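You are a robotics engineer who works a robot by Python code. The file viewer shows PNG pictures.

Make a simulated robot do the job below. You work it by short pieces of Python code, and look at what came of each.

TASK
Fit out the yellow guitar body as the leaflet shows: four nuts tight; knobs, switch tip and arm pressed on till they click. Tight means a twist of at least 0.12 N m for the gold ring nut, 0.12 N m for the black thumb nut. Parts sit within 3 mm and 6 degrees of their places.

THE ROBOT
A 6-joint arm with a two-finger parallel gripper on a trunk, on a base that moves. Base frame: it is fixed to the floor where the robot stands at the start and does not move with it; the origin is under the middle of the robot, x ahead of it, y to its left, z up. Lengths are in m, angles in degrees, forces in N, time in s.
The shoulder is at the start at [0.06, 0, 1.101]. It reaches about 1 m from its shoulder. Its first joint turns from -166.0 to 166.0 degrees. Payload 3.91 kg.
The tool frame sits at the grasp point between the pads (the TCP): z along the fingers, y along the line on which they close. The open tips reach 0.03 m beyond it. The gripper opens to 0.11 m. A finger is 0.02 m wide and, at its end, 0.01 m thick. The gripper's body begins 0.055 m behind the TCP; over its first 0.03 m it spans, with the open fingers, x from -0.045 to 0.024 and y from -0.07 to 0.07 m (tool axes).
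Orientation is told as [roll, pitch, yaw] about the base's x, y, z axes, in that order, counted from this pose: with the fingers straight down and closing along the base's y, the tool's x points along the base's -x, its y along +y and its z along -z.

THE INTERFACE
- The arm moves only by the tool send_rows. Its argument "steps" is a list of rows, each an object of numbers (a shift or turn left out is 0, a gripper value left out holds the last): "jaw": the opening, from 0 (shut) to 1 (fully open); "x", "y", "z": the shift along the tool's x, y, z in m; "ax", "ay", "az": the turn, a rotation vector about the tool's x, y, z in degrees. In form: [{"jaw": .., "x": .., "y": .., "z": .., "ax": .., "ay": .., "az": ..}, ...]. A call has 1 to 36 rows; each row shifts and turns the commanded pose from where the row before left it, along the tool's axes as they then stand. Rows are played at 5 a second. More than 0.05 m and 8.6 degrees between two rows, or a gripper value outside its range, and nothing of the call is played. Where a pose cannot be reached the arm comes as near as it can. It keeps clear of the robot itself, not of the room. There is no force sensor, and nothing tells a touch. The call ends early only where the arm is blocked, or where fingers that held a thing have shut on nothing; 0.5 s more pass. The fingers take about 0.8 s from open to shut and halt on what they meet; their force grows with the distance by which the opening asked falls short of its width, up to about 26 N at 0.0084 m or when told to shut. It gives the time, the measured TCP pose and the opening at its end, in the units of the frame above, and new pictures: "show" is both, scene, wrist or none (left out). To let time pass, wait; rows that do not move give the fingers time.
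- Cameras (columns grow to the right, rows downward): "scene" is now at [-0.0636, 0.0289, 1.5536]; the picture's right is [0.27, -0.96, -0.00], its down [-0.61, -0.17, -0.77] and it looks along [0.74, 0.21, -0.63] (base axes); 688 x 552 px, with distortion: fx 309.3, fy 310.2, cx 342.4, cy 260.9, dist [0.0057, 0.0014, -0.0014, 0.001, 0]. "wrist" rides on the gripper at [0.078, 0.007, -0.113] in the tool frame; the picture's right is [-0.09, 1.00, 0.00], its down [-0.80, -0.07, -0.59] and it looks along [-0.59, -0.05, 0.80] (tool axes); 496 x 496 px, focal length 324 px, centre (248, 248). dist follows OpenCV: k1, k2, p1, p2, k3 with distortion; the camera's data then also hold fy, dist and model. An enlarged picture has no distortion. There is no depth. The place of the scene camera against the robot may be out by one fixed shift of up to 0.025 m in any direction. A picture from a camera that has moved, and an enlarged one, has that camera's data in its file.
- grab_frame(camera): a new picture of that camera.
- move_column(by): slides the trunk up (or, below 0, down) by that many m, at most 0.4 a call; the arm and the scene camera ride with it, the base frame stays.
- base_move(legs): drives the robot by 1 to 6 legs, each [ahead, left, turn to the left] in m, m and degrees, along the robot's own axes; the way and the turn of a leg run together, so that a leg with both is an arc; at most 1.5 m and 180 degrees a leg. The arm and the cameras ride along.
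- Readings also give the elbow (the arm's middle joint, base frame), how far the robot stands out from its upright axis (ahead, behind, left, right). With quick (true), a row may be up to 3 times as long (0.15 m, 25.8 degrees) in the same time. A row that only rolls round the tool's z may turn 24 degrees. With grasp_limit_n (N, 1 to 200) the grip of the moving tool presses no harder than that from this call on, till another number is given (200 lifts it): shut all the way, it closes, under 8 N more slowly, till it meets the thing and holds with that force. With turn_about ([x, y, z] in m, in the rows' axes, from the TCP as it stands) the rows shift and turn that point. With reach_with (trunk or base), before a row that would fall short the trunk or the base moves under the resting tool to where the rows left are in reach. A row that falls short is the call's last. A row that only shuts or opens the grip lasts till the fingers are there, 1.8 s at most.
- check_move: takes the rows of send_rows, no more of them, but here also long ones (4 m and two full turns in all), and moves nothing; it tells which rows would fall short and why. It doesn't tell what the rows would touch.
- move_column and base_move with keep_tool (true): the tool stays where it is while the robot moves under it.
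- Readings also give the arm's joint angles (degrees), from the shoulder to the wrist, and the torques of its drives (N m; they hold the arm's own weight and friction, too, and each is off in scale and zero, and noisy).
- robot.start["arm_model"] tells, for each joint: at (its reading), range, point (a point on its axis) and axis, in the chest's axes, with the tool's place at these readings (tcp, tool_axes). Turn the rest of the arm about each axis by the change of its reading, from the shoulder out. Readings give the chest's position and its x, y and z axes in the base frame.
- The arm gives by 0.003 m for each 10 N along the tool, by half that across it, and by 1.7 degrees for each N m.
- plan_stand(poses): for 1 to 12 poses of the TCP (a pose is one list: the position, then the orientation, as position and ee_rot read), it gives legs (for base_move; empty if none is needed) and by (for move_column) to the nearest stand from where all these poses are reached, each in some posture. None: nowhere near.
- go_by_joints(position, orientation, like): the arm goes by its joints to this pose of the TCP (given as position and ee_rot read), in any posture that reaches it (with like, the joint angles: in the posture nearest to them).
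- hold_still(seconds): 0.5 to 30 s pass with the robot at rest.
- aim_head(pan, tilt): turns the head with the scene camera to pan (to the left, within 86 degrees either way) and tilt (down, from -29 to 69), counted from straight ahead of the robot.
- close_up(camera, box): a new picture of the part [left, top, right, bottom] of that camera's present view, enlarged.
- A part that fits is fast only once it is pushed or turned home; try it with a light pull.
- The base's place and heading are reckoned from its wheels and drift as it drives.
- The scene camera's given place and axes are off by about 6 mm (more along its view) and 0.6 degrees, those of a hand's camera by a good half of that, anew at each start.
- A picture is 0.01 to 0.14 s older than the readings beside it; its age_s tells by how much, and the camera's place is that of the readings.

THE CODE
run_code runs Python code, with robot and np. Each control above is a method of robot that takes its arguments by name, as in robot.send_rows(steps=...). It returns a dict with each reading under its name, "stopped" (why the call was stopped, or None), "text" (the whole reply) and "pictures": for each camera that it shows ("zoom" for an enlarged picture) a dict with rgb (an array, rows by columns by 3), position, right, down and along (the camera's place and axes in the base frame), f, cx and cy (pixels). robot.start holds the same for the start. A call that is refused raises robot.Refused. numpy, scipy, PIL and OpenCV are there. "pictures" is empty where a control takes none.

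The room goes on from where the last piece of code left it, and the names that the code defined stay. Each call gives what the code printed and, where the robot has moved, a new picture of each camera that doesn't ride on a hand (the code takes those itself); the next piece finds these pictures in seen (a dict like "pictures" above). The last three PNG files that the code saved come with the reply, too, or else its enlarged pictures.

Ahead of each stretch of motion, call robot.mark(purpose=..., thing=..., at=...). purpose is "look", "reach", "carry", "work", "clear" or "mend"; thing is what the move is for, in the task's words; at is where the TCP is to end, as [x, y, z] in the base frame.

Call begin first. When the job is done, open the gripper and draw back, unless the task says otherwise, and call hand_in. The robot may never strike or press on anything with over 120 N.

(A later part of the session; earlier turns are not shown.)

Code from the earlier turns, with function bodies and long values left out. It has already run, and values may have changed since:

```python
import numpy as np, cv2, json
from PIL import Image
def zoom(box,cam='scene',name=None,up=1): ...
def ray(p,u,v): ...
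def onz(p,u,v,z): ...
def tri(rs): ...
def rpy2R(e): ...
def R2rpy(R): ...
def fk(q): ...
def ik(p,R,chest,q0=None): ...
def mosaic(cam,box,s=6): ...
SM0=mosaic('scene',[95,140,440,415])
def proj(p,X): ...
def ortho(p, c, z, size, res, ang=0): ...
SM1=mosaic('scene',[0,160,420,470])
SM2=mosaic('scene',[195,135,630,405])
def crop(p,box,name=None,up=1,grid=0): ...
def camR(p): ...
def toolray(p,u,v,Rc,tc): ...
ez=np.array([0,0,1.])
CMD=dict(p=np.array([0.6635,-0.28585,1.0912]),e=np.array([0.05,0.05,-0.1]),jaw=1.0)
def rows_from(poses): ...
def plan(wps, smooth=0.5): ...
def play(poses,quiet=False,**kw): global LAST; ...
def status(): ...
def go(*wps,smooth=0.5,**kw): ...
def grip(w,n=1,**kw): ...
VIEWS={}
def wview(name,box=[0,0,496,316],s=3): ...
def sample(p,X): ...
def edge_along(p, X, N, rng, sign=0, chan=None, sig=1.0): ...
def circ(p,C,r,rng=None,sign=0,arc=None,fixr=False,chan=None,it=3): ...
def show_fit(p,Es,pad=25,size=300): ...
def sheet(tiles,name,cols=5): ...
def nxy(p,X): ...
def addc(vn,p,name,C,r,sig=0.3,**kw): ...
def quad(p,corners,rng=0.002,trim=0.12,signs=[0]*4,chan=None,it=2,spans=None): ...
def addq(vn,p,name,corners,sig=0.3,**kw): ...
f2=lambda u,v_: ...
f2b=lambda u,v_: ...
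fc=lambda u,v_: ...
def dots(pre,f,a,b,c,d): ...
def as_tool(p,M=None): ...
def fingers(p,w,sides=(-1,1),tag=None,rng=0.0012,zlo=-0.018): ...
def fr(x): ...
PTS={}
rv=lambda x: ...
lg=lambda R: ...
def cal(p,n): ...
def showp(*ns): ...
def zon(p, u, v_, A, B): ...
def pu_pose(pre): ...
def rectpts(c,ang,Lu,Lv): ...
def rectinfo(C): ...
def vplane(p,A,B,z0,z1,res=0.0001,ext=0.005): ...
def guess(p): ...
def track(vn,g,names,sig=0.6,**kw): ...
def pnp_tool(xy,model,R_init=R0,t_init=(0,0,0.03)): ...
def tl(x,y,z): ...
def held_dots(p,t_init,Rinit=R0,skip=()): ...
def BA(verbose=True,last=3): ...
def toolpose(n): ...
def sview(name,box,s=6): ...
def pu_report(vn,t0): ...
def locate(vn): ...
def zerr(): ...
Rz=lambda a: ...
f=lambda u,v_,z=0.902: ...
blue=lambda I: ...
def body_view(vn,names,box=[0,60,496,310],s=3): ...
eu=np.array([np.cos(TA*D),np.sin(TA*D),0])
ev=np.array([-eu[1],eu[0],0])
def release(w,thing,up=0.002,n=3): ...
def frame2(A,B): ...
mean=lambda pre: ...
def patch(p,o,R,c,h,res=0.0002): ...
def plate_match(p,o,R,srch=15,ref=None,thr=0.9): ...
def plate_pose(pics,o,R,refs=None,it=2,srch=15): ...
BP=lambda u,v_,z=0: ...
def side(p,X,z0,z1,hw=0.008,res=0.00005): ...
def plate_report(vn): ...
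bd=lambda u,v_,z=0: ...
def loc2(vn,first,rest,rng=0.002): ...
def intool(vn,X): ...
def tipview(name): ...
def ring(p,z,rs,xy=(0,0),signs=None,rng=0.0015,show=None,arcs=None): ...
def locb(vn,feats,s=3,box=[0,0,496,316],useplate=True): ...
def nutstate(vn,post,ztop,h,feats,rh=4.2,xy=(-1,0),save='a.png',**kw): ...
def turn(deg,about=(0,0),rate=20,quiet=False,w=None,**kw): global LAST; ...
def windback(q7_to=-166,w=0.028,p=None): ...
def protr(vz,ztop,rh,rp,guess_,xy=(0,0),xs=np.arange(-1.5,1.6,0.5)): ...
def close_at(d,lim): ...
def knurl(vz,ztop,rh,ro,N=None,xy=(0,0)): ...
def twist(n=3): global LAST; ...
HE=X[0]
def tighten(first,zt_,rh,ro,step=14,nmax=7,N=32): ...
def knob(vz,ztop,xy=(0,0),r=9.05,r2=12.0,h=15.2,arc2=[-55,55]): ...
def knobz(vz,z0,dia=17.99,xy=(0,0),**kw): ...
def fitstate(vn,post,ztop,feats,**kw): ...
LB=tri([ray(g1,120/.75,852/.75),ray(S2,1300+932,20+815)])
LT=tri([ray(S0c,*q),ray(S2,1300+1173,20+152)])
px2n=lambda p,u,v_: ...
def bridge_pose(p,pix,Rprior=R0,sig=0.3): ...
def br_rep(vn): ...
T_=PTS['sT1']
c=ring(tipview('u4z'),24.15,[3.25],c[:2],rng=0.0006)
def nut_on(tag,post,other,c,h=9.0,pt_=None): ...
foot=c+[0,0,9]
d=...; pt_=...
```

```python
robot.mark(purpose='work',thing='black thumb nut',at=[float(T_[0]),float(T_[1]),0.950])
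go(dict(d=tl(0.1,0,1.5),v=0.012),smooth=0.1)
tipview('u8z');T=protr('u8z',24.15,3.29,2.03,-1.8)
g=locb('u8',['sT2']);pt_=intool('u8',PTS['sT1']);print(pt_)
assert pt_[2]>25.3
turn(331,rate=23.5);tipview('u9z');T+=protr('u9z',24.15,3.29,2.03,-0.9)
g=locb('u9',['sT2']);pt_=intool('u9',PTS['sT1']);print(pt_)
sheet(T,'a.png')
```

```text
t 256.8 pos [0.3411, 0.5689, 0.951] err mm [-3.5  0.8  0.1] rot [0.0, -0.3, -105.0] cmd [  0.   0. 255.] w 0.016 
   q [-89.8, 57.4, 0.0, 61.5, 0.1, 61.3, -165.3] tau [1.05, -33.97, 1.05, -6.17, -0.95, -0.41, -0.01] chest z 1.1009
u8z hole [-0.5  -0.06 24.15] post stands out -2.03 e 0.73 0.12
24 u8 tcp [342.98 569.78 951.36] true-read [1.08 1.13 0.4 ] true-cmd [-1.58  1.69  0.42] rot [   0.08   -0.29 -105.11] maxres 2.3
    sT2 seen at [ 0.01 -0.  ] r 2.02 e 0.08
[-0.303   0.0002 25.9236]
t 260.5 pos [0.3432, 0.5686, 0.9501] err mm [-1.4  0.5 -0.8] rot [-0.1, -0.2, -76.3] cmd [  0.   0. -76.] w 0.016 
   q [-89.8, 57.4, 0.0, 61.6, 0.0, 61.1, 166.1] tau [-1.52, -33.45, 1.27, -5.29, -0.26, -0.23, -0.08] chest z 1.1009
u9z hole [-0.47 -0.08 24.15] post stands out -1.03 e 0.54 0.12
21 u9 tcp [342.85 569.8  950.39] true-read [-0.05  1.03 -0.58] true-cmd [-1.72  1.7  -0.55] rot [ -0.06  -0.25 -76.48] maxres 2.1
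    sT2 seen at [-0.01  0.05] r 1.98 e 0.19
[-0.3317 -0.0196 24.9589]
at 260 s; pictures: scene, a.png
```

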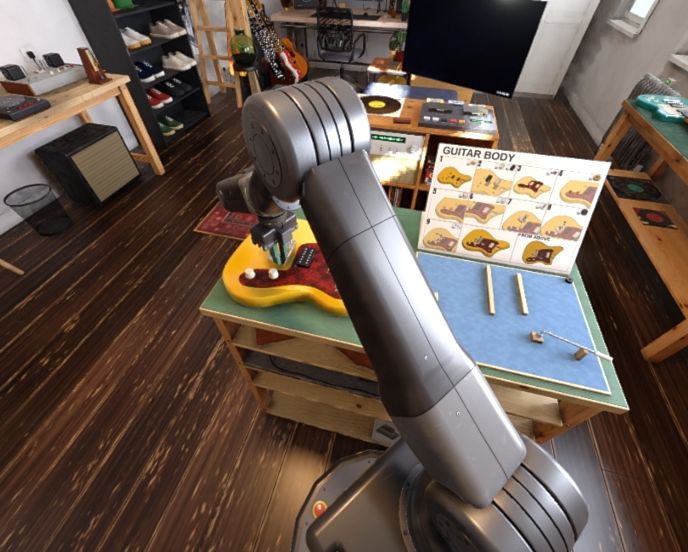

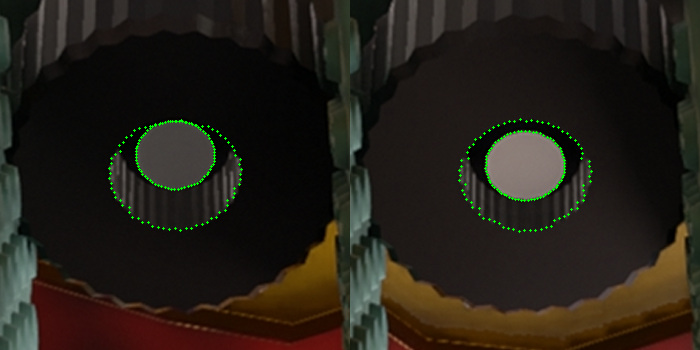

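```python
def stroke(tag,post,other,out,ztool,p=None,q7=-166,deg=332,lim=20):
    windback(q7_to=q7,w=0.026,p=p)
    g=locb(tag,[other]);pt_=intool(tag,PTS[post]);zt=pt_[2]+out;print(pt_,'nut top',zt)
    tipview(tag+'y');T=protr(tag+'y',zt,3.29,2.03,out,xy=pt_[:2],xs=[-0.4,0,0.4])
    assert np.abs(pt_[:2]).max()<2.2
    dz=0 if abs(zt-ztool)<0.5 else (zt-ztool)*0.7
    close_at(tl(pt_[0]*.4,pt_[1]*.4,dz),lim)
    g=locb(tag+'g',[other]);pt_=intool(tag+'g',PTS[post]);zt=pt_[2]+out;tips=(toolpose(tag+'g')[1][2]-0.0306-0.9179)*1000;print(pt_,'nut top',zt,'tips over saddles',tips)
    assert tips>deg/340+0.4 and zt<27
    if deg>200:
        turn(deg,rate=23.5);tipview(tag+'z');T+=protr(tag+'z',zt,3.29,2.03,out+0.95)
    return T,zt
T,zt_=stroke('u10','sT1','sT2',-1.0,24.7,p=CMD['p']+[-0.0001,-0.0004,0.0014])
T2,zt_=stroke('u11','sT1','sT2',-0.05,25.3);sheet(T+T2,'a.png')
```

```text
24 u10 tcp [342.85 569.25 951.11] true-read [1.36 1.17 0.37] true-cmd [-1.61  1.56 -1.23] rot [   0.3    -0.32 -104.2 ] maxres 2.7
    sT2 seen at [0.   0.03] r 2.02 e 0.08
[ 0.2566 -0.107  25.6724] nut top 24.672383064666402
u10y hole [ 0.2  -0.17 24.67] post stands out -1.06 e 0.49 0.13
t 266.3 pos [0.3418, 0.5688, 0.95] err mm [-2.7  1.1 -2.3] rot [-0.2, -0.1, -104.0] cmd [  0.    0.  255.6] w 0.017 
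   q [-89.7, 57.2, 0.0, 61.8, 0.3, 60.9, -166.4] tau [0.38, -38.78, 1.24, -6.87, -0.87, 0.09, 0.02] chest z 1.1008
23 u10g tcp [342.97 569.56 950.5 ] true-read [0.61 1.12 0.86] true-cmd [-1.49  1.86 -1.84] rot [  -0.1    -0.12 -104.11] maxres 2.2
    sT2 seen at [-0.04  0.03] r 2.02 e 0.05
[-0.1625  0.0306 25.0699] nut top 24.069916557958734 tips over saddles 2.003181104921925
t 269.9 pos [0.3412, 0.5689, 0.9494] err mm [-3.3  1.2 -2.9] rot [0.0, -0.2, -76.2] cmd [  0.    0.  -76.4] w 0.017 
   q [-89.9, 57.4, 0.0, 61.7, -0.1, 61.1, 166.1] tau [-1.7, -41.1, 1.0, -7.84, -0.72, -0.04, -0.04] chest z 1.1008
u10z hole [-0.25 -0.04 24.07] post stands out -0.12 e 0.48 0.12
23 u11 tcp [342.41 569.68 950.81] true-read [ 0.45  0.78 -0.14] true-cmd [-2.05  1.98 -1.53] rot [   0.08   -0.28 -103.74] maxres 2.1
    sT2 seen at [-0.01  0.02] r 2.02 e 0.06
[-0.0709  0.5199 25.3787] nut top 25.328690537236717
u11y hole [-0.18  0.44 25.33] post stands out -0.13 e 0.59 0.13
t 275.3 pos [0.3414, 0.5694, 0.9506] err mm [-3.1  1.7 -1.7] rot [0.2, 0.0, -104.1] cmd [  0.    0.  255.9] w 0.0168 
   q [-89.9, 57.2, 0.0, 61.9, -0.2, 60.8, -166.0] tau [-0.22, -38.26, 1.5, -5.75, -1.01, 0.0, 0.05] chest z 1.1008
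23 u11g tcp [342.86 569.68 950.7 ] true-read [1.13 0.71 0.11] true-cmd [-1.61  1.98 -1.64] rot [   0.25   -0.02 -104.1 ] maxres 2.3
    sT2 seen at [ 0.03 -0.02] r 2.02 e 0.06
[-0.2921  0.0153 25.2696] nut top 25.219560575415755 tips over saddles 2.20279500391507
t 278.9 pos [0.3419, 0.5686, 0.9508] err mm [-2.6  0.9 -1.5] rot [0.0, 0.1, -76.1] cmd [  0.    0.  -76.1] w 0.0168 
   q [-89.8, 57.2, 0.0, 62.1, 0.0, 60.5, 165.9] tau [0.63, -39.61, 1.42, -6.46, -0.97, 0.34, -0.09] chest z 1.1007
u11z hole [-0.32 -0.09 25.22] post stands out 0.84 e 0.84 0.15
at 279 s; pictures: scene, a.png
```

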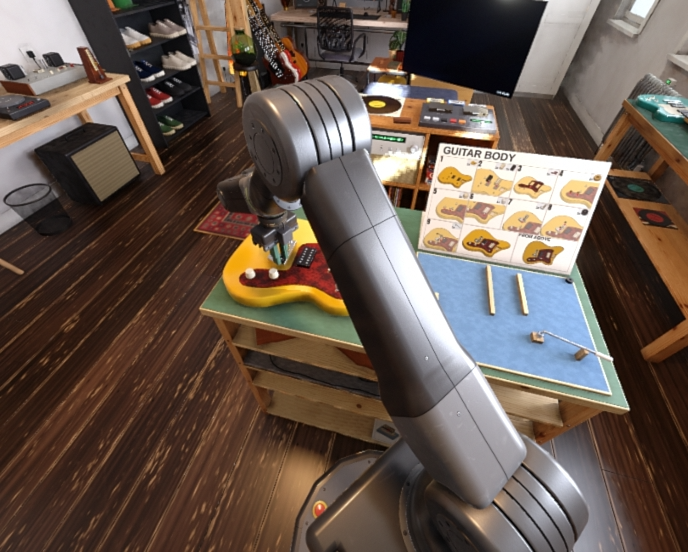

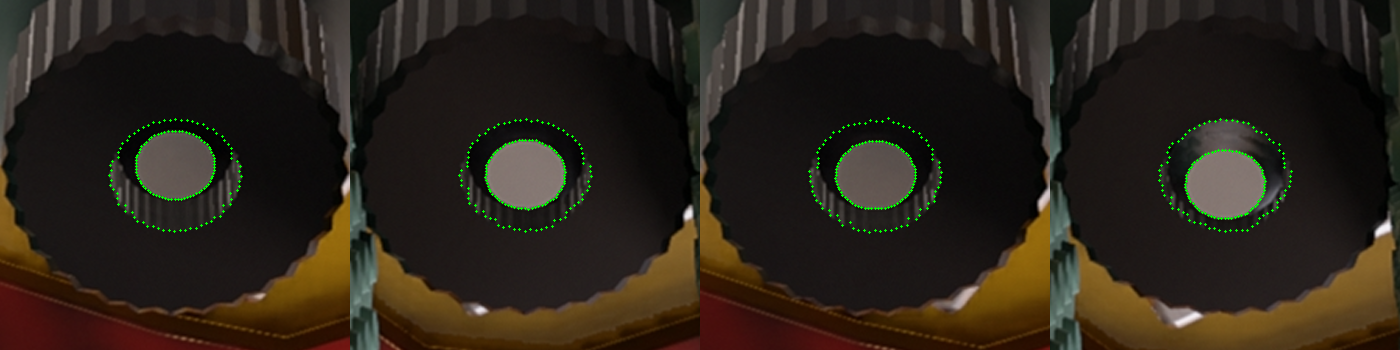

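```python
T,zt_=stroke('u12','sT1','sT2',0.84,25.6,q7=-40,deg=150,lim=200)
tighten(88,zt_,3.29,8.3)
sheet(T+protr('tz',zt_,3.29,2.03,1.0),'a.png');z=zoom([240,215,330,287],name='c.png')
```

```text
21 u12 tcp [343.06 568.76 951.01] true-read [ 0.48 -0.1   0.34] true-cmd [-1.41  1.07 -1.33] rot [  0.09  -0.11 130.16] maxres 3.0
    sT2 seen at [0.06 0.04] r 1.97 e 0.3
[-0.4976 -0.3049 25.58  ] nut top 26.420020153681357
u12y hole [-0.76 -0.32 26.42] post stands out 0.79 e 0.79 0.14
t 283.0 pos [0.3426, 0.57, 0.9501] err mm [-1.8  2.1 -1.7] rot [0.2, 0.2, 130.1] cmd [  0.    0.  129.8] w 0.0169 
   q [-89.8, 57.3, 0.0, 61.7, 0.0, 60.9, -40.4] tau [-0.11, -38.26, 1.36, -8.2, -0.7, -0.5, -0.11] chest z 1.1008
22 u12g tcp [343.32 568.92 950.28] true-read [ 0.57 -0.39 -0.03] true-cmd [-1.11  0.99 -1.48] rot [  0.17   0.16 130.  ] maxres 2.9
    sT2 seen at [ 0.02 -0.  ] r 1.98 e 0.22
[-0.6753 -0.0343 24.849 ] nut top 25.689022973814556 tips over saddles 1.7844790531041932
q7 47.8 twist 0.01 lag 0.3 w 0.0165 (-3.19, 37, array([-1.61, -0.  , 25.69]))
q7 61.9 twist 0.1 lag 0.4 w 0.0158 (-0.02, 7, array([-0.66, -0.04, 25.69]))
q7 75.8 twist 0.29 lag 0.4 w 0.0158 (-2.1, 19, array([-0.68,  0.02, 25.69]))
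q7 82.2 twist 0.28 lag 1.0 w 0.0159 (-3.11, 33, array([-0.79,  0.08, 25.69]))
tz hole [-0.8   0.02 25.69] post stands out 1.11 e 0.67 0.15
at 287 s; pictures: scene, a.png, c.png
```

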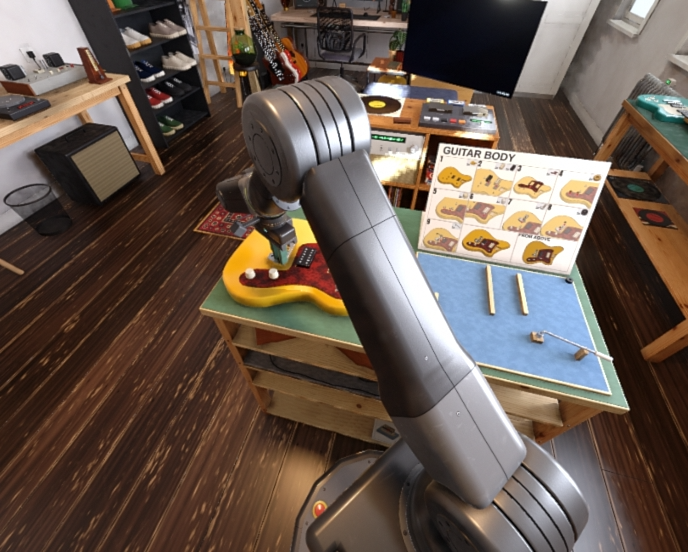

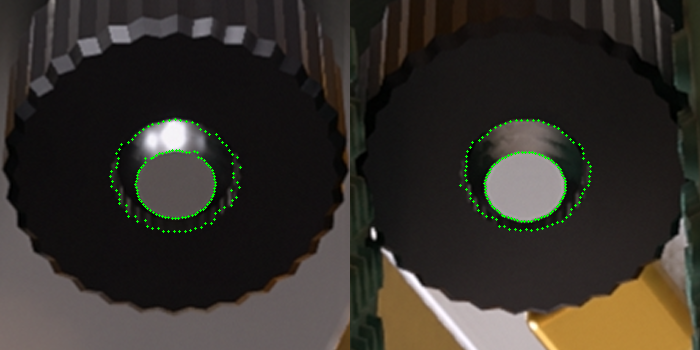

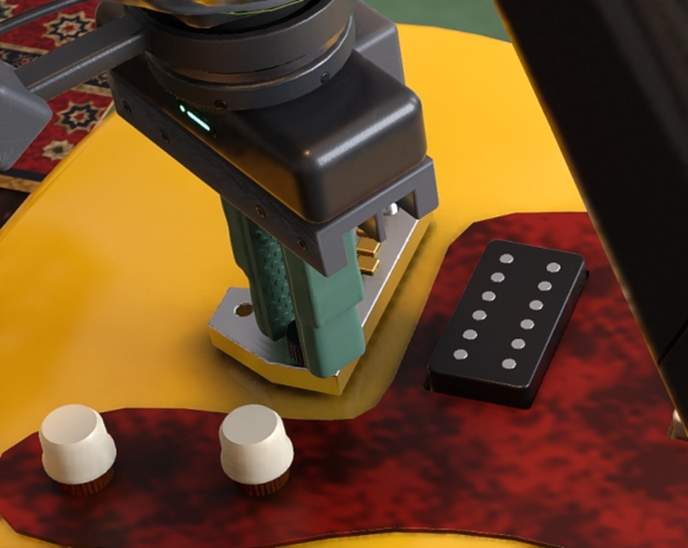

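```python
release(0.031,'black thumb nut',up=0,n=2)
N=PTS['tn2'];off=np.array([-0.0007,0.0026,-0.0008])
robot.mark(purpose='reach',thing='black thumb nut',at=[float(N[0]),float(N[1]),0.902])
P=plan([dict(d=0.04*ez,v=0.1),dict(p=np.array([N[0],N[1],0.98])-off-0.012*eu,e=[0,-0.1,50],w=0.031),dict(p=np.array([N[0],N[1],0.93])-off,v=0.1)],0.5)
print(robot.check_move(steps=rows_from(P))['text']);play(P)
v=wview('w1',s=3); crop(v,[0,0,1488,948],'a.png',0.75);g=guess(v)
z=zoom([235,225,350,317],name='c.png',up=1.3)
g=loc2('w1',['tn2'],[]);tt=intool('w1',PTS['tn2']);print(tt)
```

```text
opened to 0.031
every row is in reach
t 294.0 pos [0.9399, 0.0658, 0.9303] err mm [-1.1  3.1 -0.5] rot [-0.1, -0.2, 50.2] cmd [ 0.  -0.1 50. ] w 0.031 
   q [-16.1, 64.2, 0.0, 50.7, -0.1, 64.9, -34.1] tau [0.79, -41.42, 1.6, -6.72, -1.04, -0.17, 0.01] chest z 1.1006
shift mm [-0.73  0.4   0.  ] spread [0. 0. 0.]
w1 tcp [940.42  65.19 930.97] true-read [ 0.32 -0.46 -0.05] true-cmd [-0.6   2.51  0.17] rot [-0.09 -0.18 50.16] maxres 0.9
[ 0.1601  0.2148 53.4336]
at 294 s; pictures: scene, a.png, c.png
```

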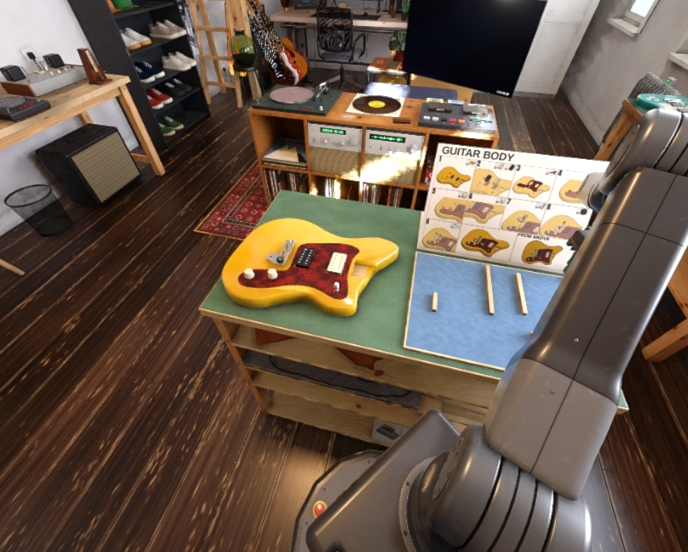

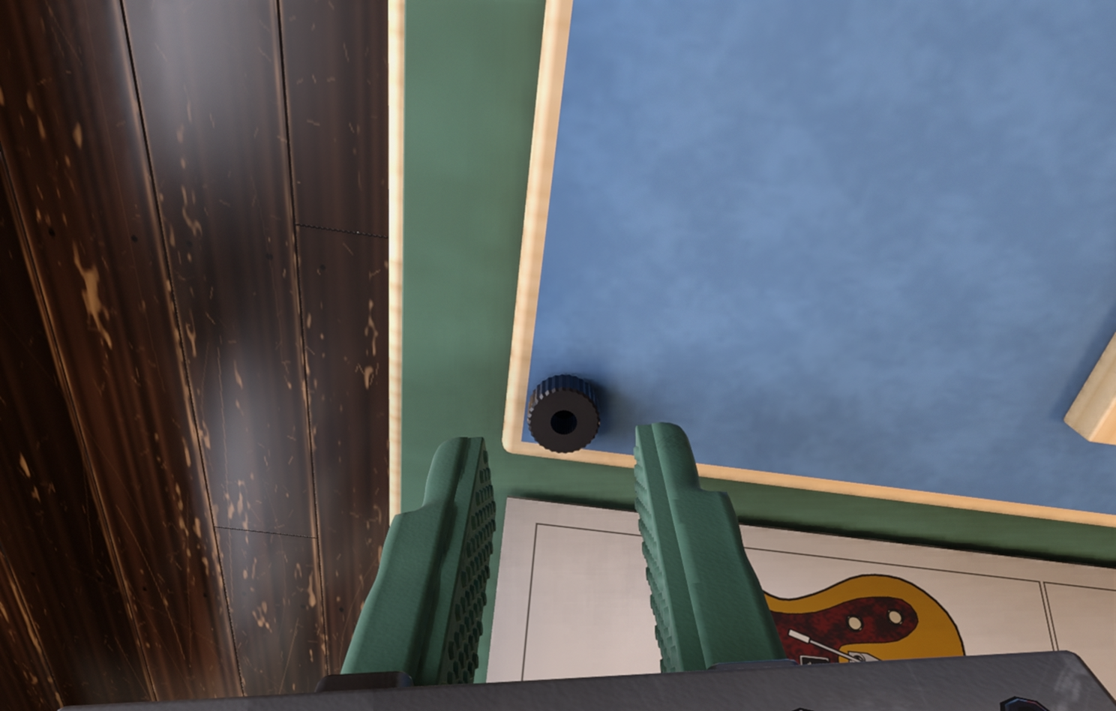

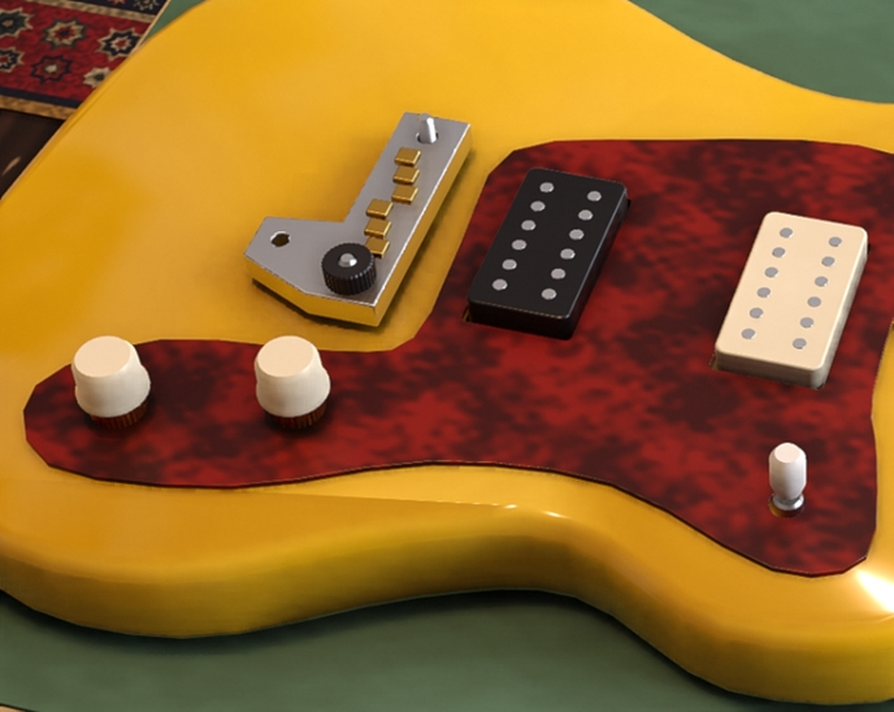

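```python
go(dict(d=tl(tt[0],tt[1],tt[2]-24.5),v=0.05),smooth=0.4)
v=wview('w2',[165,130,330,295],3);g=loc2('w2',['tn2'],[]);tt=intool('w2',PTS['tn2']);print(tt)
c=ring(tipview('w2z'),tt[2],[3.2],tt[:2],[1])
if abs(c[0])<1.3 and abs(c[1])<2 and 23.2<tt[2]<25.8:
    grip(0,grasp_limit_n=20);c=ring(tipview('w3z'),tt[2],[3.2],(c[0],0),[1])
    sheet([VIEWS[n]['rgb'] for n in('w2z','w3z')],'a.png')
```

```text
t 295.3 pos [0.9401, 0.0661, 0.9015] err mm [-0.7  3.4 -0.4] rot [-0.1, -0.1, 50.2] cmd [ 0.  -0.1 50. ] w 0.031 
   q [-16.1, 66.5, 0.0, 51.0, -0.1, 62.3, -34.0] tau [0.97, -41.54, 1.43, -6.45, -1.03, -0.27, -0.03] chest z 1.1006
shift mm [0.14 0.5  0.  ] spread [0. 0. 0.]
w2 tcp [939.84  65.46 901.87] true-read [-0.7   0.2  -0.21] true-cmd [-0.91  2.77  0.01] rot [-0.09 -0.03 50.1 ] maxres 1.4
[-0.1523 -0.4487 24.3339]
  circle [-0.21 -0.42 24.33] dia 6.572 e 0.32
t 296.3 pos [0.9403, 0.0653, 0.9019] err mm [-0.5  2.6  0. ] rot [0.0, 0.0, 50.3] cmd [ 0.  -0.1 50. ] w 0.0169 
   q [-16.1, 66.6, 0.0, 50.7, -0.1, 62.7, -34.0] tau [0.53, -41.19, 1.08, -6.78, -1.13, -0.02, -0.02] chest z 1.1006
  circle [-0.18 -0.07 24.33] dia 6.586 e 0.32
at 296 s; pictures: scene, a.png
```

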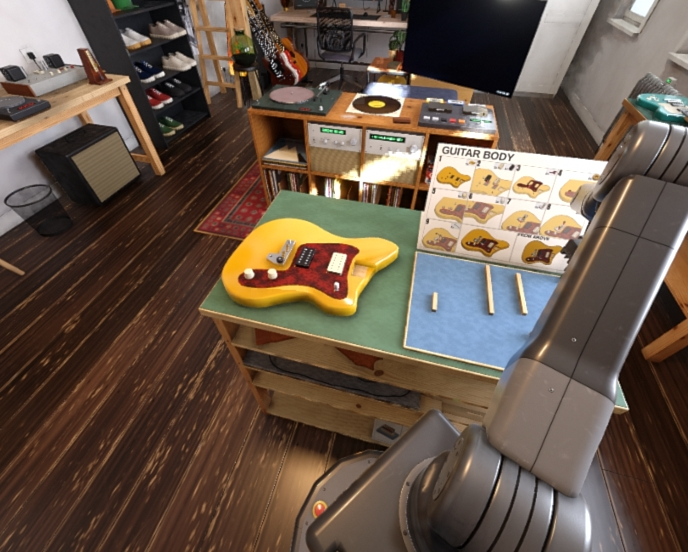

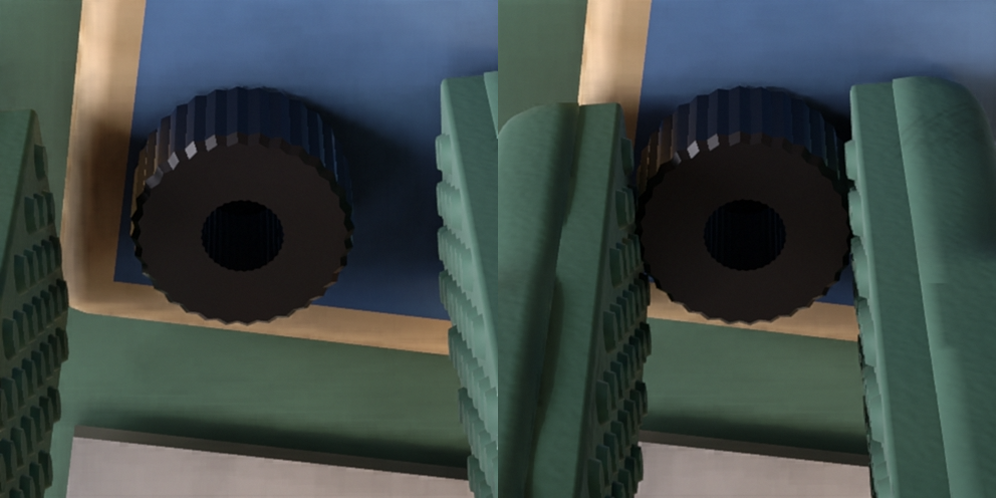

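```python
T_=PTS['sT2'];off=np.array([-0.0017,0.002,-0.0012])
robot.mark(purpose='carry',thing='black thumb nut',at=[float(T_[0]),float(T_[1]),0.952])
P=plan([dict(d=0.08*ez-0.025*eu,v=0.12),dict(p=np.array([T_[0],T_[1],0.992])-off,e=[0,0.0,251],om=42),dict(p=T_+0.0365*ez-off,v=0.05)],0.5)
print(len(P),robot.check_move(steps=rows_from(P))['text'])
play(P)
g=locb('w4',['sT1']);crop(g,[0,0,1488,948],'a.png',0.75);pt_=intool('w4',PTS['sT2']);print(pt_)
c=ring(tipview('w4z'),24.3,[3.25],c[:2],rng=0.0006);foot=c+[0,0,9];print(pt_-foot)
```

```text
33 every row is in reach
t 303.7 pos [0.4012, 0.6156, 0.962] err mm [-1.9  3.  -1.1] rot [0.4, 0.1, -108.9] cmd [  0.   0. 251.] w 0.0168 
   q [-85.0, 62.7, 0.0, 48.1, -0.3, 69.0, -166.0] tau [0.44, -41.11, 1.24, -6.95, -0.95, -0.19, -0.09] chest z 1.0997
25 w4 tcp [400.86 615.35 962.13] true-read [ 0.32  0.16 -0.1 ] true-cmd [-2.23  2.7  -1.01] rot [   0.36    0.09 -108.96] maxres 1.4
[-0.5506  0.495  36.6958]
  circle [-0.06  0.16 24.3 ] dia 6.31 e 1.1
[-0.491   0.3334  3.3958]
at 304 s; pictures: scene, a.png
```

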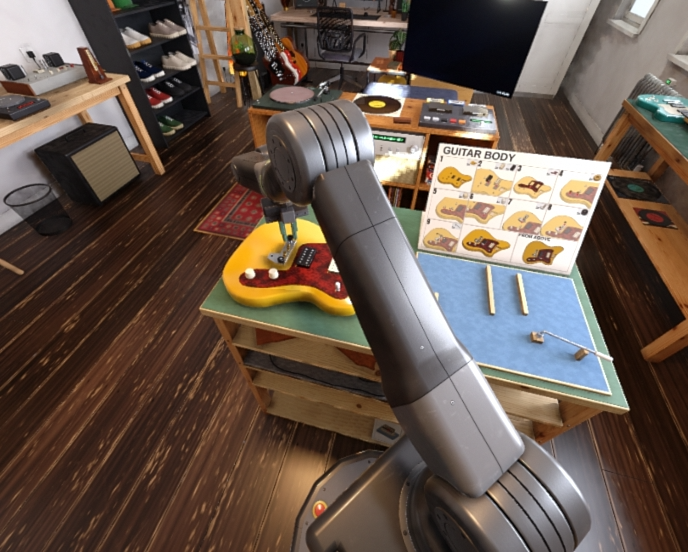

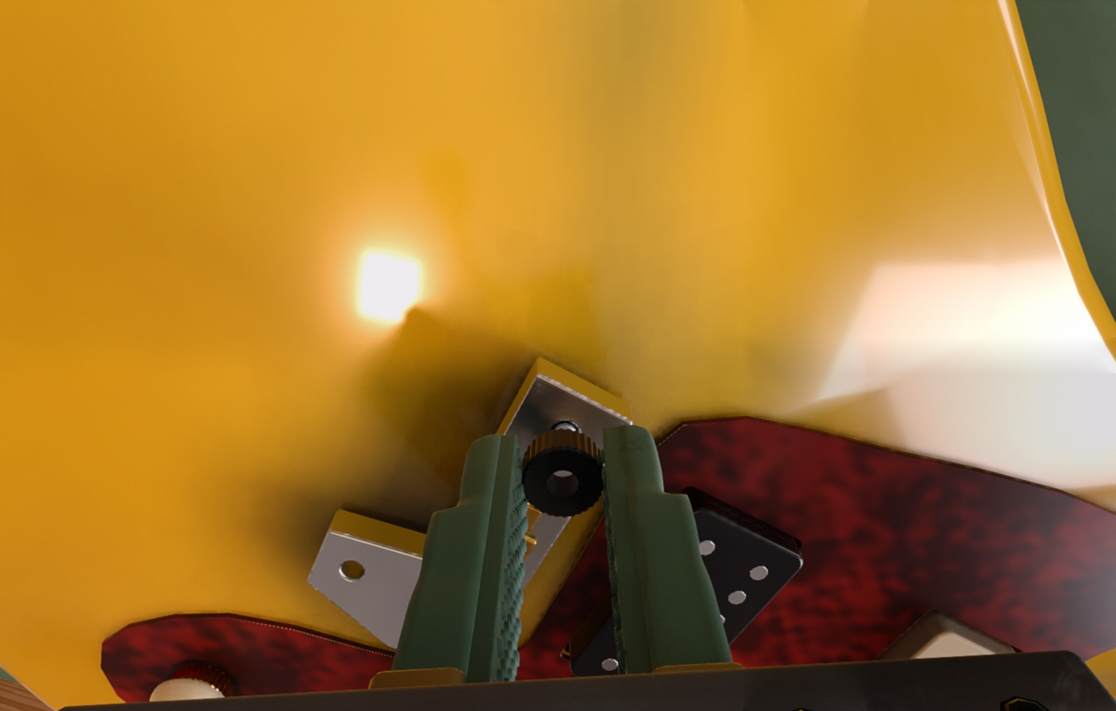

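```python
foot=np.array([-0.17,-0.06,33.3]);d=pt_-foot
go(dict(d=tl(d[0]*.5,d[1]*.5,1),v=0.006),dict(d=tl(0,0,d[2]+1.3),v=0.01),smooth=0.2)
g=locb('w5',[]);pt_=intool('w5',PTS['sT2']);d=pt_-foot;print('offset',d)
if d[2]<-1.3:
    go(dict(d=tl(d[0]*.5,d[1]*.5,d[2]+9.3),v=0.012),smooth=0.2)
    g=locb('w6',[]);pt_=intool('w6',PTS['sT2']);d=pt_-foot;print('offset',d)
crop(tipview('w6z'),[0,0,498,498],'a.png',1.2)
```

```text
t 305.0 pos [0.4001, 0.6139, 0.9561] err mm [-3.2  1.5 -1.3] rot [0.4, 0.1, -108.9] cmd [  0.   0. 251.] w 0.0168 
   q [-84.9, 63.0, 0.0, 48.4, -0.3, 68.4, -166.1] tau [0.55, -40.86, 0.61, -7.39, -1.17, -0.16, 0.0] chest z 1.0997
22 w5 tcp [401.76 614.71 956.61] true-read [1.25 0.97 0.16] true-cmd [-1.52  2.33 -0.83] rot [   0.37    0.13 -108.95] maxres 2.5
offset [-0.0828 -0.4795 -2.1307]
t 305.9 pos [0.3996, 0.6137, 0.9498] err mm [-3.4  1.3 -0.5] rot [0.4, 0.2, -108.9] cmd [  0.   0. 251.] w 0.0166 
   q [-85.0, 63.4, 0.0, 48.6, -0.3, 67.8, -166.0] tau [0.41, -35.17, 1.25, -5.84, -0.8, -0.16, 0.0] chest z 1.0998
21 w6 tcp [401.14 614.26 951.66] true-read [1.2  0.31 1.03] true-cmd [-1.9   1.85  1.39] rot [   0.34    0.23 -108.98] maxres 2.4
offset [ 0.5062  0.0074 -7.0765]
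at 306 s; pictures: scene, a.png
```

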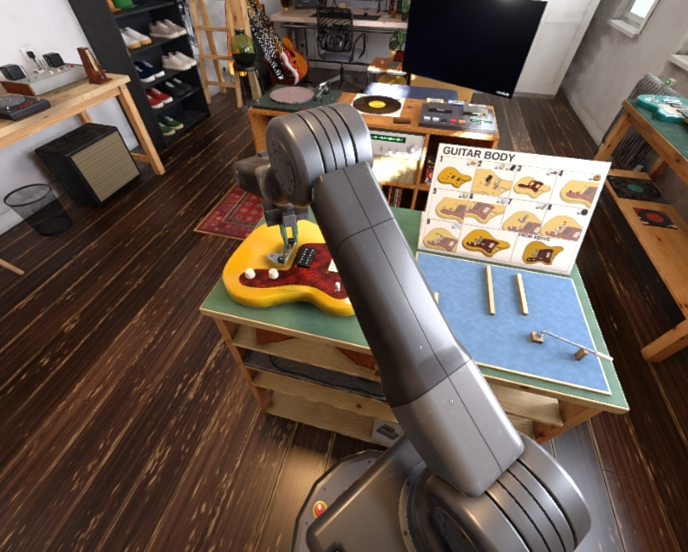

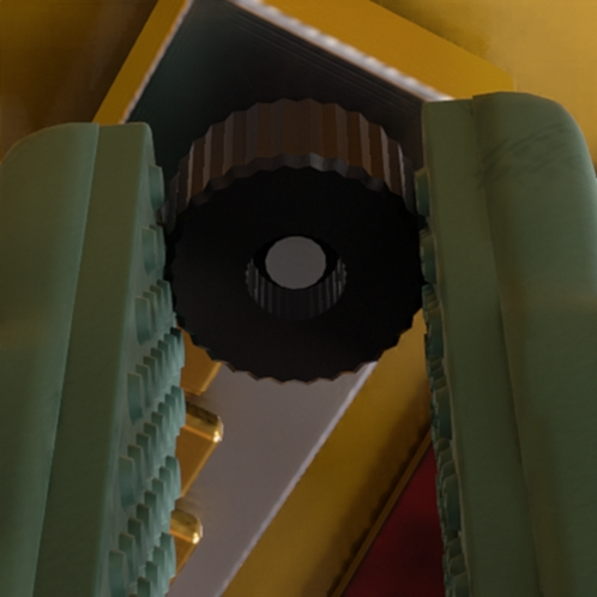

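```python
robot.mark(purpose='work',thing='black thumb nut',at=[float(T_[0]),float(T_[1]),0.950])
turn(332,rate=23.5);tipview('w9z');T=protr('w9z',24.3,3.29,2.03,-1.0)
T1,zt_=stroke('w10','sT2','sT1',-1.0,24.8,p=np.r_[PTS['sT2'][:2]-[-0.0018,0.0021],0.9522])
T2,zt_=stroke('w11','sT2','sT1',-0.1,25.3);sheet(T+T1+T2,'a.png')
```

```text
t 309.5 pos [0.4004, 0.6145, 0.9501] err mm [-2.6  2.1 -0.2] rot [0.2, -0.2, -81.0] cmd [  0.   0. -81.] w 0.0161 
   q [-85.0, 63.6, 0.0, 48.2, -0.2, 68.2, 166.0] tau [-1.51, -39.8, 1.36, -6.87, -0.4, -0.42, -0.1] chest z 1.0997
w9z hole [-0.15 -0.05 24.3 ] post stands out -1.07 e 0.5 0.18
21 w10 tcp [401.8  614.34 950.95] true-read [0.52 0.94 0.15] true-cmd [-1.38  1.79 -1.25] rot [   0.04   -0.   -108.9 ] maxres 1.9
[ 0.1565 -0.5103 25.5161] nut top 24.51612597964343
w10y hole [ 0.03 -0.48 24.52] post stands out -1.06 e 0.56 0.09
t 315.7 pos [0.4006, 0.6134, 0.9503] err mm [-2.6  0.9 -1.9] rot [0.0, -0.3, -109.3] cmd [  0.    0.  250.6] w 0.0171 
   q [-84.9, 63.6, 0.0, 48.1, 0.1, 68.4, -165.9] tau [1.48, -38.82, 1.19, -7.41, -1.24, -0.35, -0.04] chest z 1.0997
21 w10g tcp [401.29 614.21 951.29] true-read [ 0.39  0.68 -0.26] true-cmd [-1.9   1.67 -0.91] rot [   0.05   -0.26 -109.38] maxres 1.9
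[ 0.5552 -0.0772 25.8483] nut top 24.848263724594624 tips over saddles 2.7864273233130232
t 319.4 pos [0.401, 0.6138, 0.9495] err mm [-2.2  1.3 -2.7] rot [-0.1, -0.2, -81.3] cmd [  0.    0.  -81.4] w 0.0169 
   q [-84.8, 63.6, 0.0, 48.3, 0.0, 68.2, 166.1] tau [0.98, -41.82, 1.04, -7.7, -0.93, 0.11, -0.09] chest z 1.0997
w10z hole [-0.03 -0.05 24.85] post stands out -0.16 e 0.46 0.1
21 w11 tcp [402.07 614.35 951.04] true-read [1.07 0.49 0.93] true-cmd [-1.11  1.81 -1.16] rot [   0.23   -0.31 -108.71] maxres 2.1
[ 0.1968 -0.8498 25.597 ] nut top 25.497018628650856
w11y hole [ 0.06 -0.82 25.5 ] post stands out -0.13 e 0.65 0.1
t 325.0 pos [0.4009, 0.6143, 0.9498] err mm [-2.   1.6 -2.4] rot [0.0, 0.2, -109.0] cmd [  0.    0.  250.7] w 0.017 
   q [-84.9, 63.4, 0.0, 48.4, 0.0, 67.8, -166.1] tau [0.83, -42.26, 1.1, -6.6, -0.96, 0.01, -0.15] chest z 1.0997
20 w11g tcp [401.5  614.85 950.75] true-read [ 1.    0.45 -0.3 ] true-cmd [-1.39  2.12 -1.45] rot [   0.08    0.14 -109.13] maxres 2.0
[-0.2975 -0.0765 25.313 ] nut top 25.21297029520898 tips over saddles 2.249586377621293
t 329.1 pos [0.3999, 0.614, 0.9498] err mm [-3.   1.3 -2.4] rot [0.1, 0.0, -81.1] cmd [  0.    0.  -81.3] w 0.017 
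   q [-84.9, 63.4, 0.0, 48.6, -0.1, 67.7, 166.0] tau [-1.91, -46.93, 1.4, -8.02, -0.69, 0.22, 0.0] chest z 1.1001
w11z hole [-0.57  0.02 25.21] post stands out 0.78 e 0.96 0.16
at 329 s; pictures: scene, a.png
```

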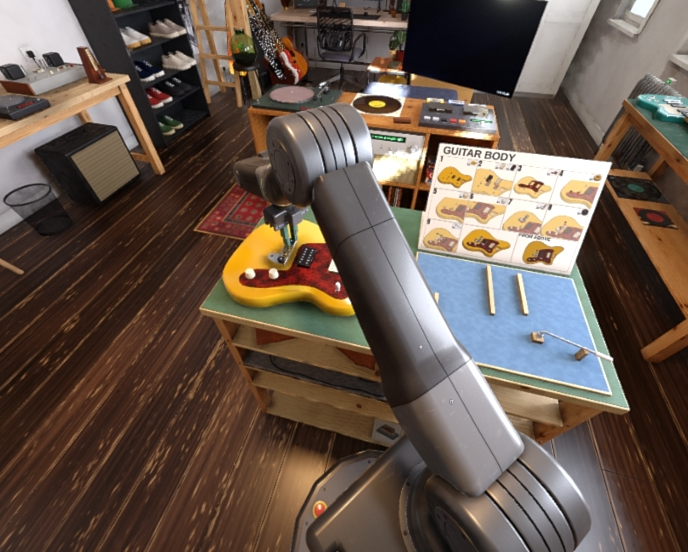

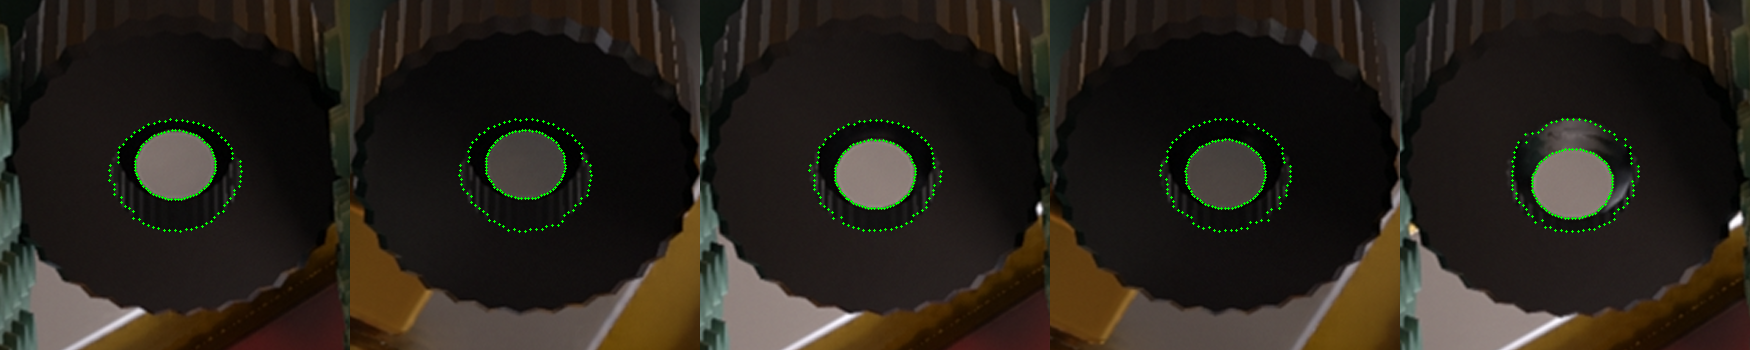

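```python
T,zt_=stroke('w12','sT2','sT1',0.8,25.6,q7=-40,deg=150,lim=200)
tighten(104,zt_,3.29,8.3)
sheet(T+protr('tz',zt_,3.29,2.03,1.0),'a.png');z=zoom([240,215,330,287],name='c.png')
```

```text
9 w12 tcp [400.3  614.32 949.61] true-read [ 1.1  -0.14  0.81] true-cmd [-2.58  1.59 -2.59] rot [ -0.04   0.1  125.25] maxres 3.1
    sT1 seen at [-0.07  0.18] r 2.04 e 0.1
[ 0.3124 -1.0553 24.1722] nut top 24.972217501217674
w12y hole [ 0.28 -1.06 24.97] post stands out 0.79 e 0.84 0.14
t 334.0 pos [0.4013, 0.6135, 0.9489] err mm [-2.   0.6 -3.7] rot [-0.1, 0.2, 125.3] cmd [  0.    0.  124.8] w 0.0165 
   q [-84.9, 63.6, 0.0, 48.2, -0.2, 68.1, -40.3] tau [-0.11, -41.43, 1.73, -7.46, -1.06, -0.18, -0.02] chest z 1.1014
9 w12g tcp [401.75 614.   949.98] true-read [0.78 0.88 0.38] true-cmd [-1.55  1.12 -2.66] rot [ -0.07   0.22 125.11] maxres 2.9
    sT1 seen at [-0.1  0.2] r 2.04 e 0.1
[-0.8409 -0.0396 24.543 ] nut top 25.342988616542442 tips over saddles 1.4818700004126661
q7 63.8 twist 0.01 lag 0.4 w 0.0162 (-1.53, 10, array([ 1.77,  0.01, 25.34]))
q7 78.0 twist 0.01 lag 0.3 w 0.0161 (-1.67, 10, array([-1.08, -0.1 , 25.34]))
q7 91.3 twist 0.32 lag 0.9 w 0.0162 (-3.28, 26, array([-0.99, -0.06, 25.34]))
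q7 98.0 twist 0.32 lag 1.1 w 0.0162 (5.22, 3, array([-0.72, -0.02, 25.34]))
tz hole [-0.57 -0.02 25.34] post stands out 1.08 e 0.65 0.17
at 339 s; pictures: scene, a.png, c.png
```

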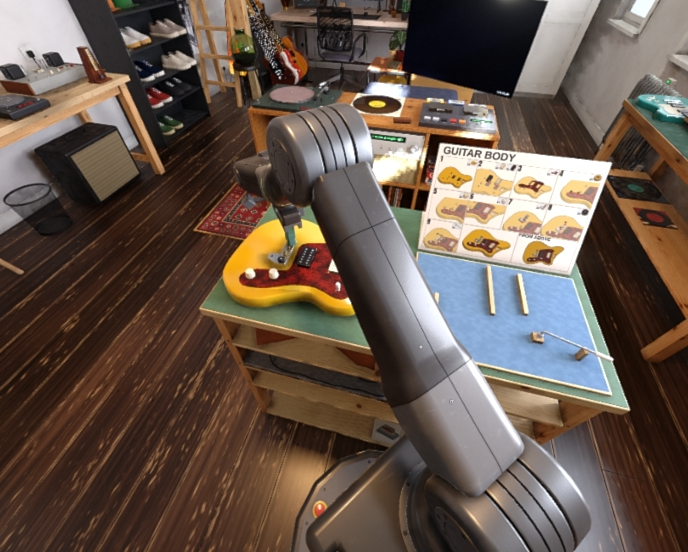

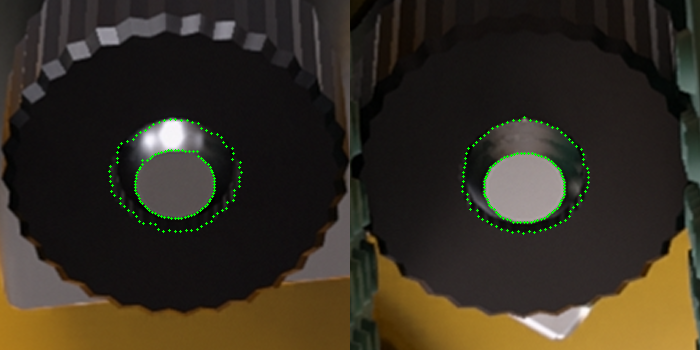

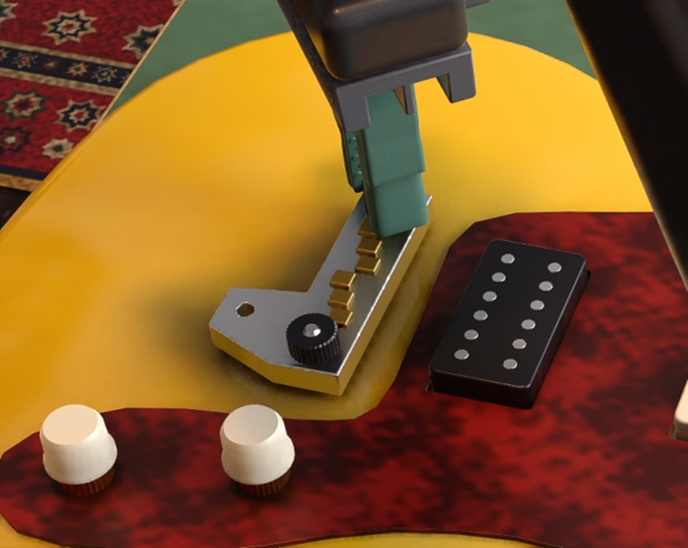

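```python
S2=cal(SM2,'S2');S1=cal(SM1,'S1');S0c=cal(SM0,'S0')
up_=LT[0]-LB[0];up_-=ev*(up_@ev);up_/=np.linalg.norm(up_)
def leaf(p,a0,a1,b0,b1,res=0.0001):
    a=np.arange(a0,a1,res);b=np.arange(b1,b0,-res);X=LB[0]-a[None,:,None]*ev+b[:,None,None]*up_;return sample(p,X).astype(np.uint8)
Image.fromarray(np.hstack([leaf(S1,-0.15,-0.03,0.005,0.095,0.00012)])).save('a.png')
Image.fromarray(leaf(cal(VIEWS['t1'],'t1'),-0.15,-0.03,0.005,0.095,0.00012)).save('b.png')
ims=[np.array(crop(SM2,[1230+750,660+480,1230+900,660+610],up=5)),np.array(crop(VIEWS['u1a'],[80,980,420,1305],up=2))]
Image.fromarray(np.hstack(ims)).save('c.png')
```

```text
at 339 s; pictures: a.png, b.png, c.png
```

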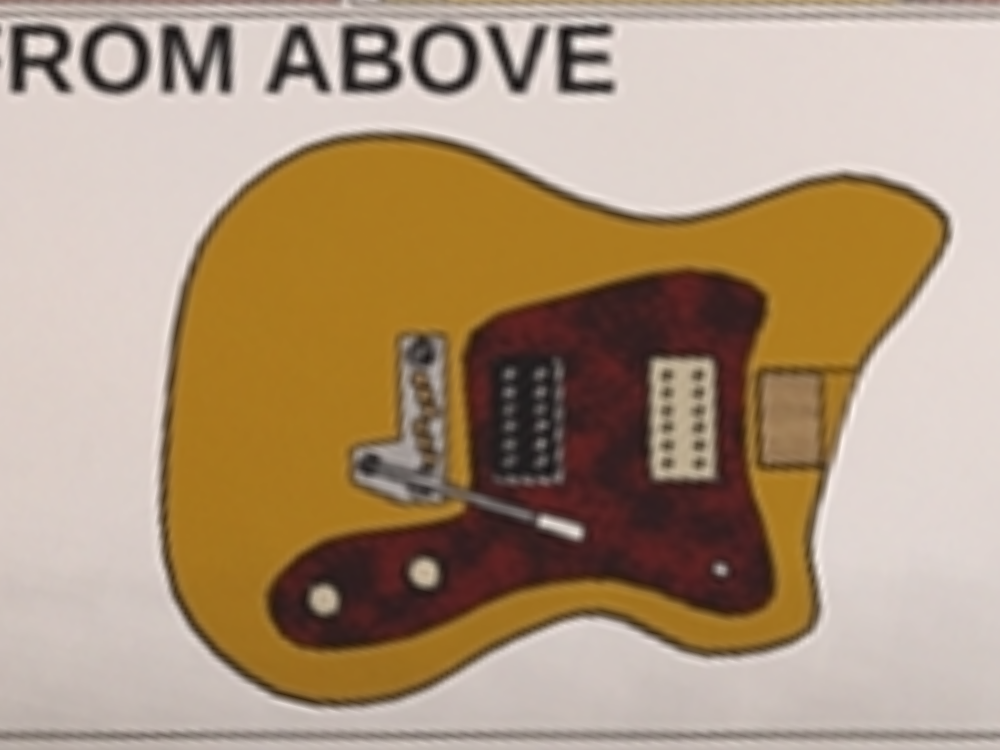

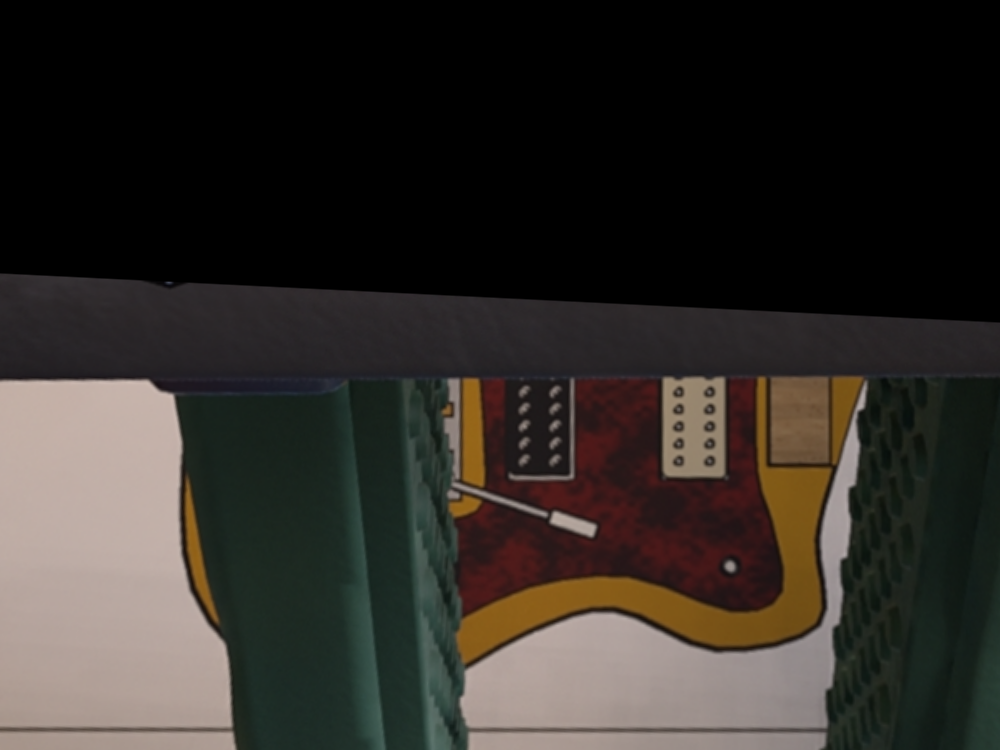

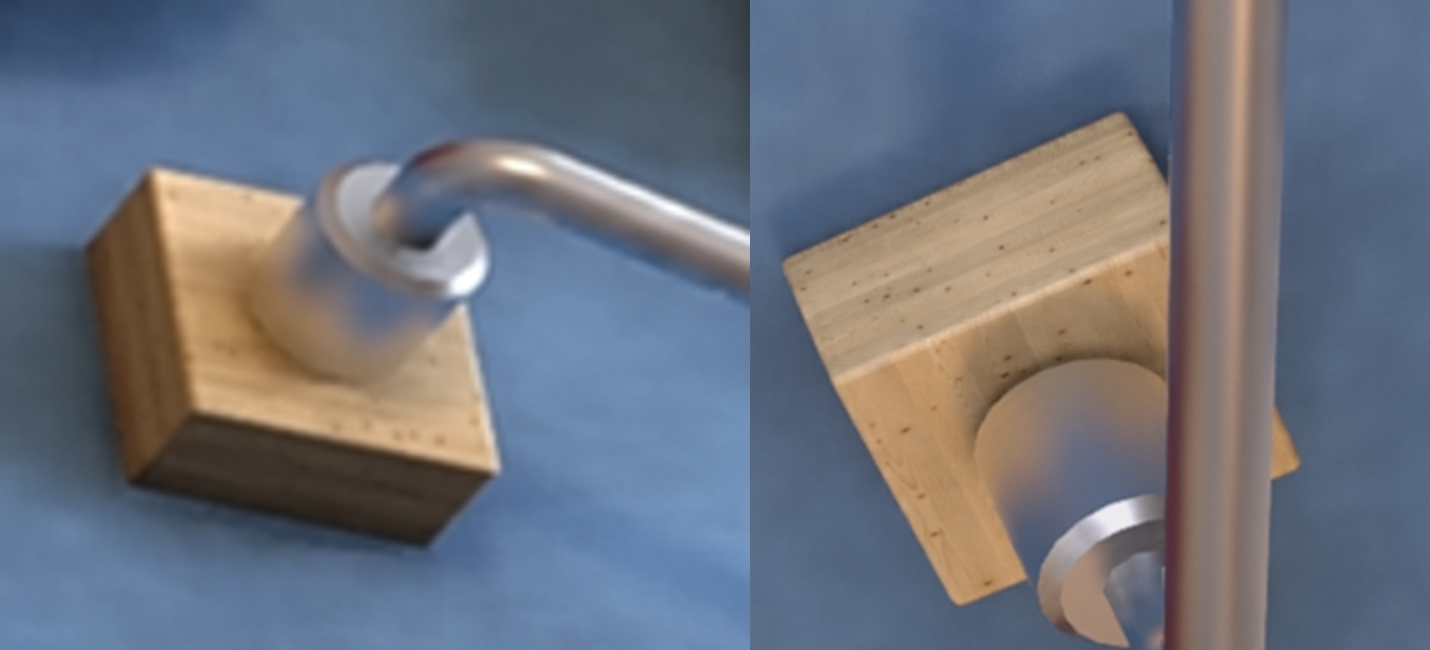

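```python
ga=cal(VIEWS['u1a'],'u1a');sa=lambda u,v_:ray(S2,1230+750+u/5,660+480+v_/5);wa=lambda u,v_:ray(ga,80+(u-750)/2,980+v_/2)
HT=tri([sa(405,220),wa(1128,590)]);HB=tri([sa(335,305),wa(1085,445)]);print('hub top',HT,'foot',HB)
print('block top corner',tri([sa(499,473),wa(1190,235)]),tri([sa(153,170),wa(957,605)]),tri([sa(192,412),wa(1300,468)]))
d=HE-HT[0];print(d,np.degrees(np.arctan2(d[1],d[0])))
HUB=HT[0].copy()
```

```text
hub top (array([0.7035, 0.0287, 0.8943]), [0.0005289070882599968, 0.0005289070882599308]) foot (array([0.7026, 0.0281, 0.8826]), [7.834225714702461e-05, 7.834225714704892e-05])
block top corner (array([0.7007, 0.0131, 0.8807]), [0.0003761252270018978, 0.0003761252270019259]) (array([0.7048, 0.0432, 0.8805]), [0.00020870752561612992, 0.0002087075256161225]) (array([0.6874, 0.0303, 0.8802]), [0.0003090350322531771, 0.0003090350322530418])
[ 0.0421 -0.1225  0.0138] -71.0334668957545
at 339 s; pictures: none, as the robot has not moved
```

```python
release(0.031,'black thumb nut',up=0,n=2)
N=np.array([0.7027,0.0282,0.8935]);off=np.array([-0.0008,0.0025,-0.0012])
robot.mark(purpose='reach',thing='arm',at=[float(N[0]),float(N[1]),0.913])
P=plan([dict(d=0.04*ez,v=0.1),dict(p=np.array([N[0],N[1],0.985])-off,e=[0,0,-70.25],w=0.028),dict(p=np.array([N[0],N[1],0.947])-off,v=0.1)],0.5)
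print(robot.check_move(steps=rows_from(P))['text']);play(P)
v=wview('a1',s=3); crop(v,[0,0,1488,948],'a.png',0.75);g=guess(v)
crop(wview('a1z',[209,155,292,238],6),[0,0,498,498],'b.png',1.5)
z=zoom([235,225,350,317],name='c.png',up=1.3)
```

```text
opened to 0.0311
every row is in reach
t 346.2 pos [0.7034, 0.0295, 0.9465] err mm [-0.1  3.8 -1.7] rot [0.2, -0.2, -70.0] cmd [  0.     0.   -70.25] w 0.0282 
   q [-20.3, 40.2, 0.0, 100.1, -0.2, 39.6, 90.5] tau [0.75, -26.07, 1.5, -4.81, -0.68, -0.05, -0.11] chest z 1.1013
at 346 s; pictures: scene, a.png, b.png, c.png
```

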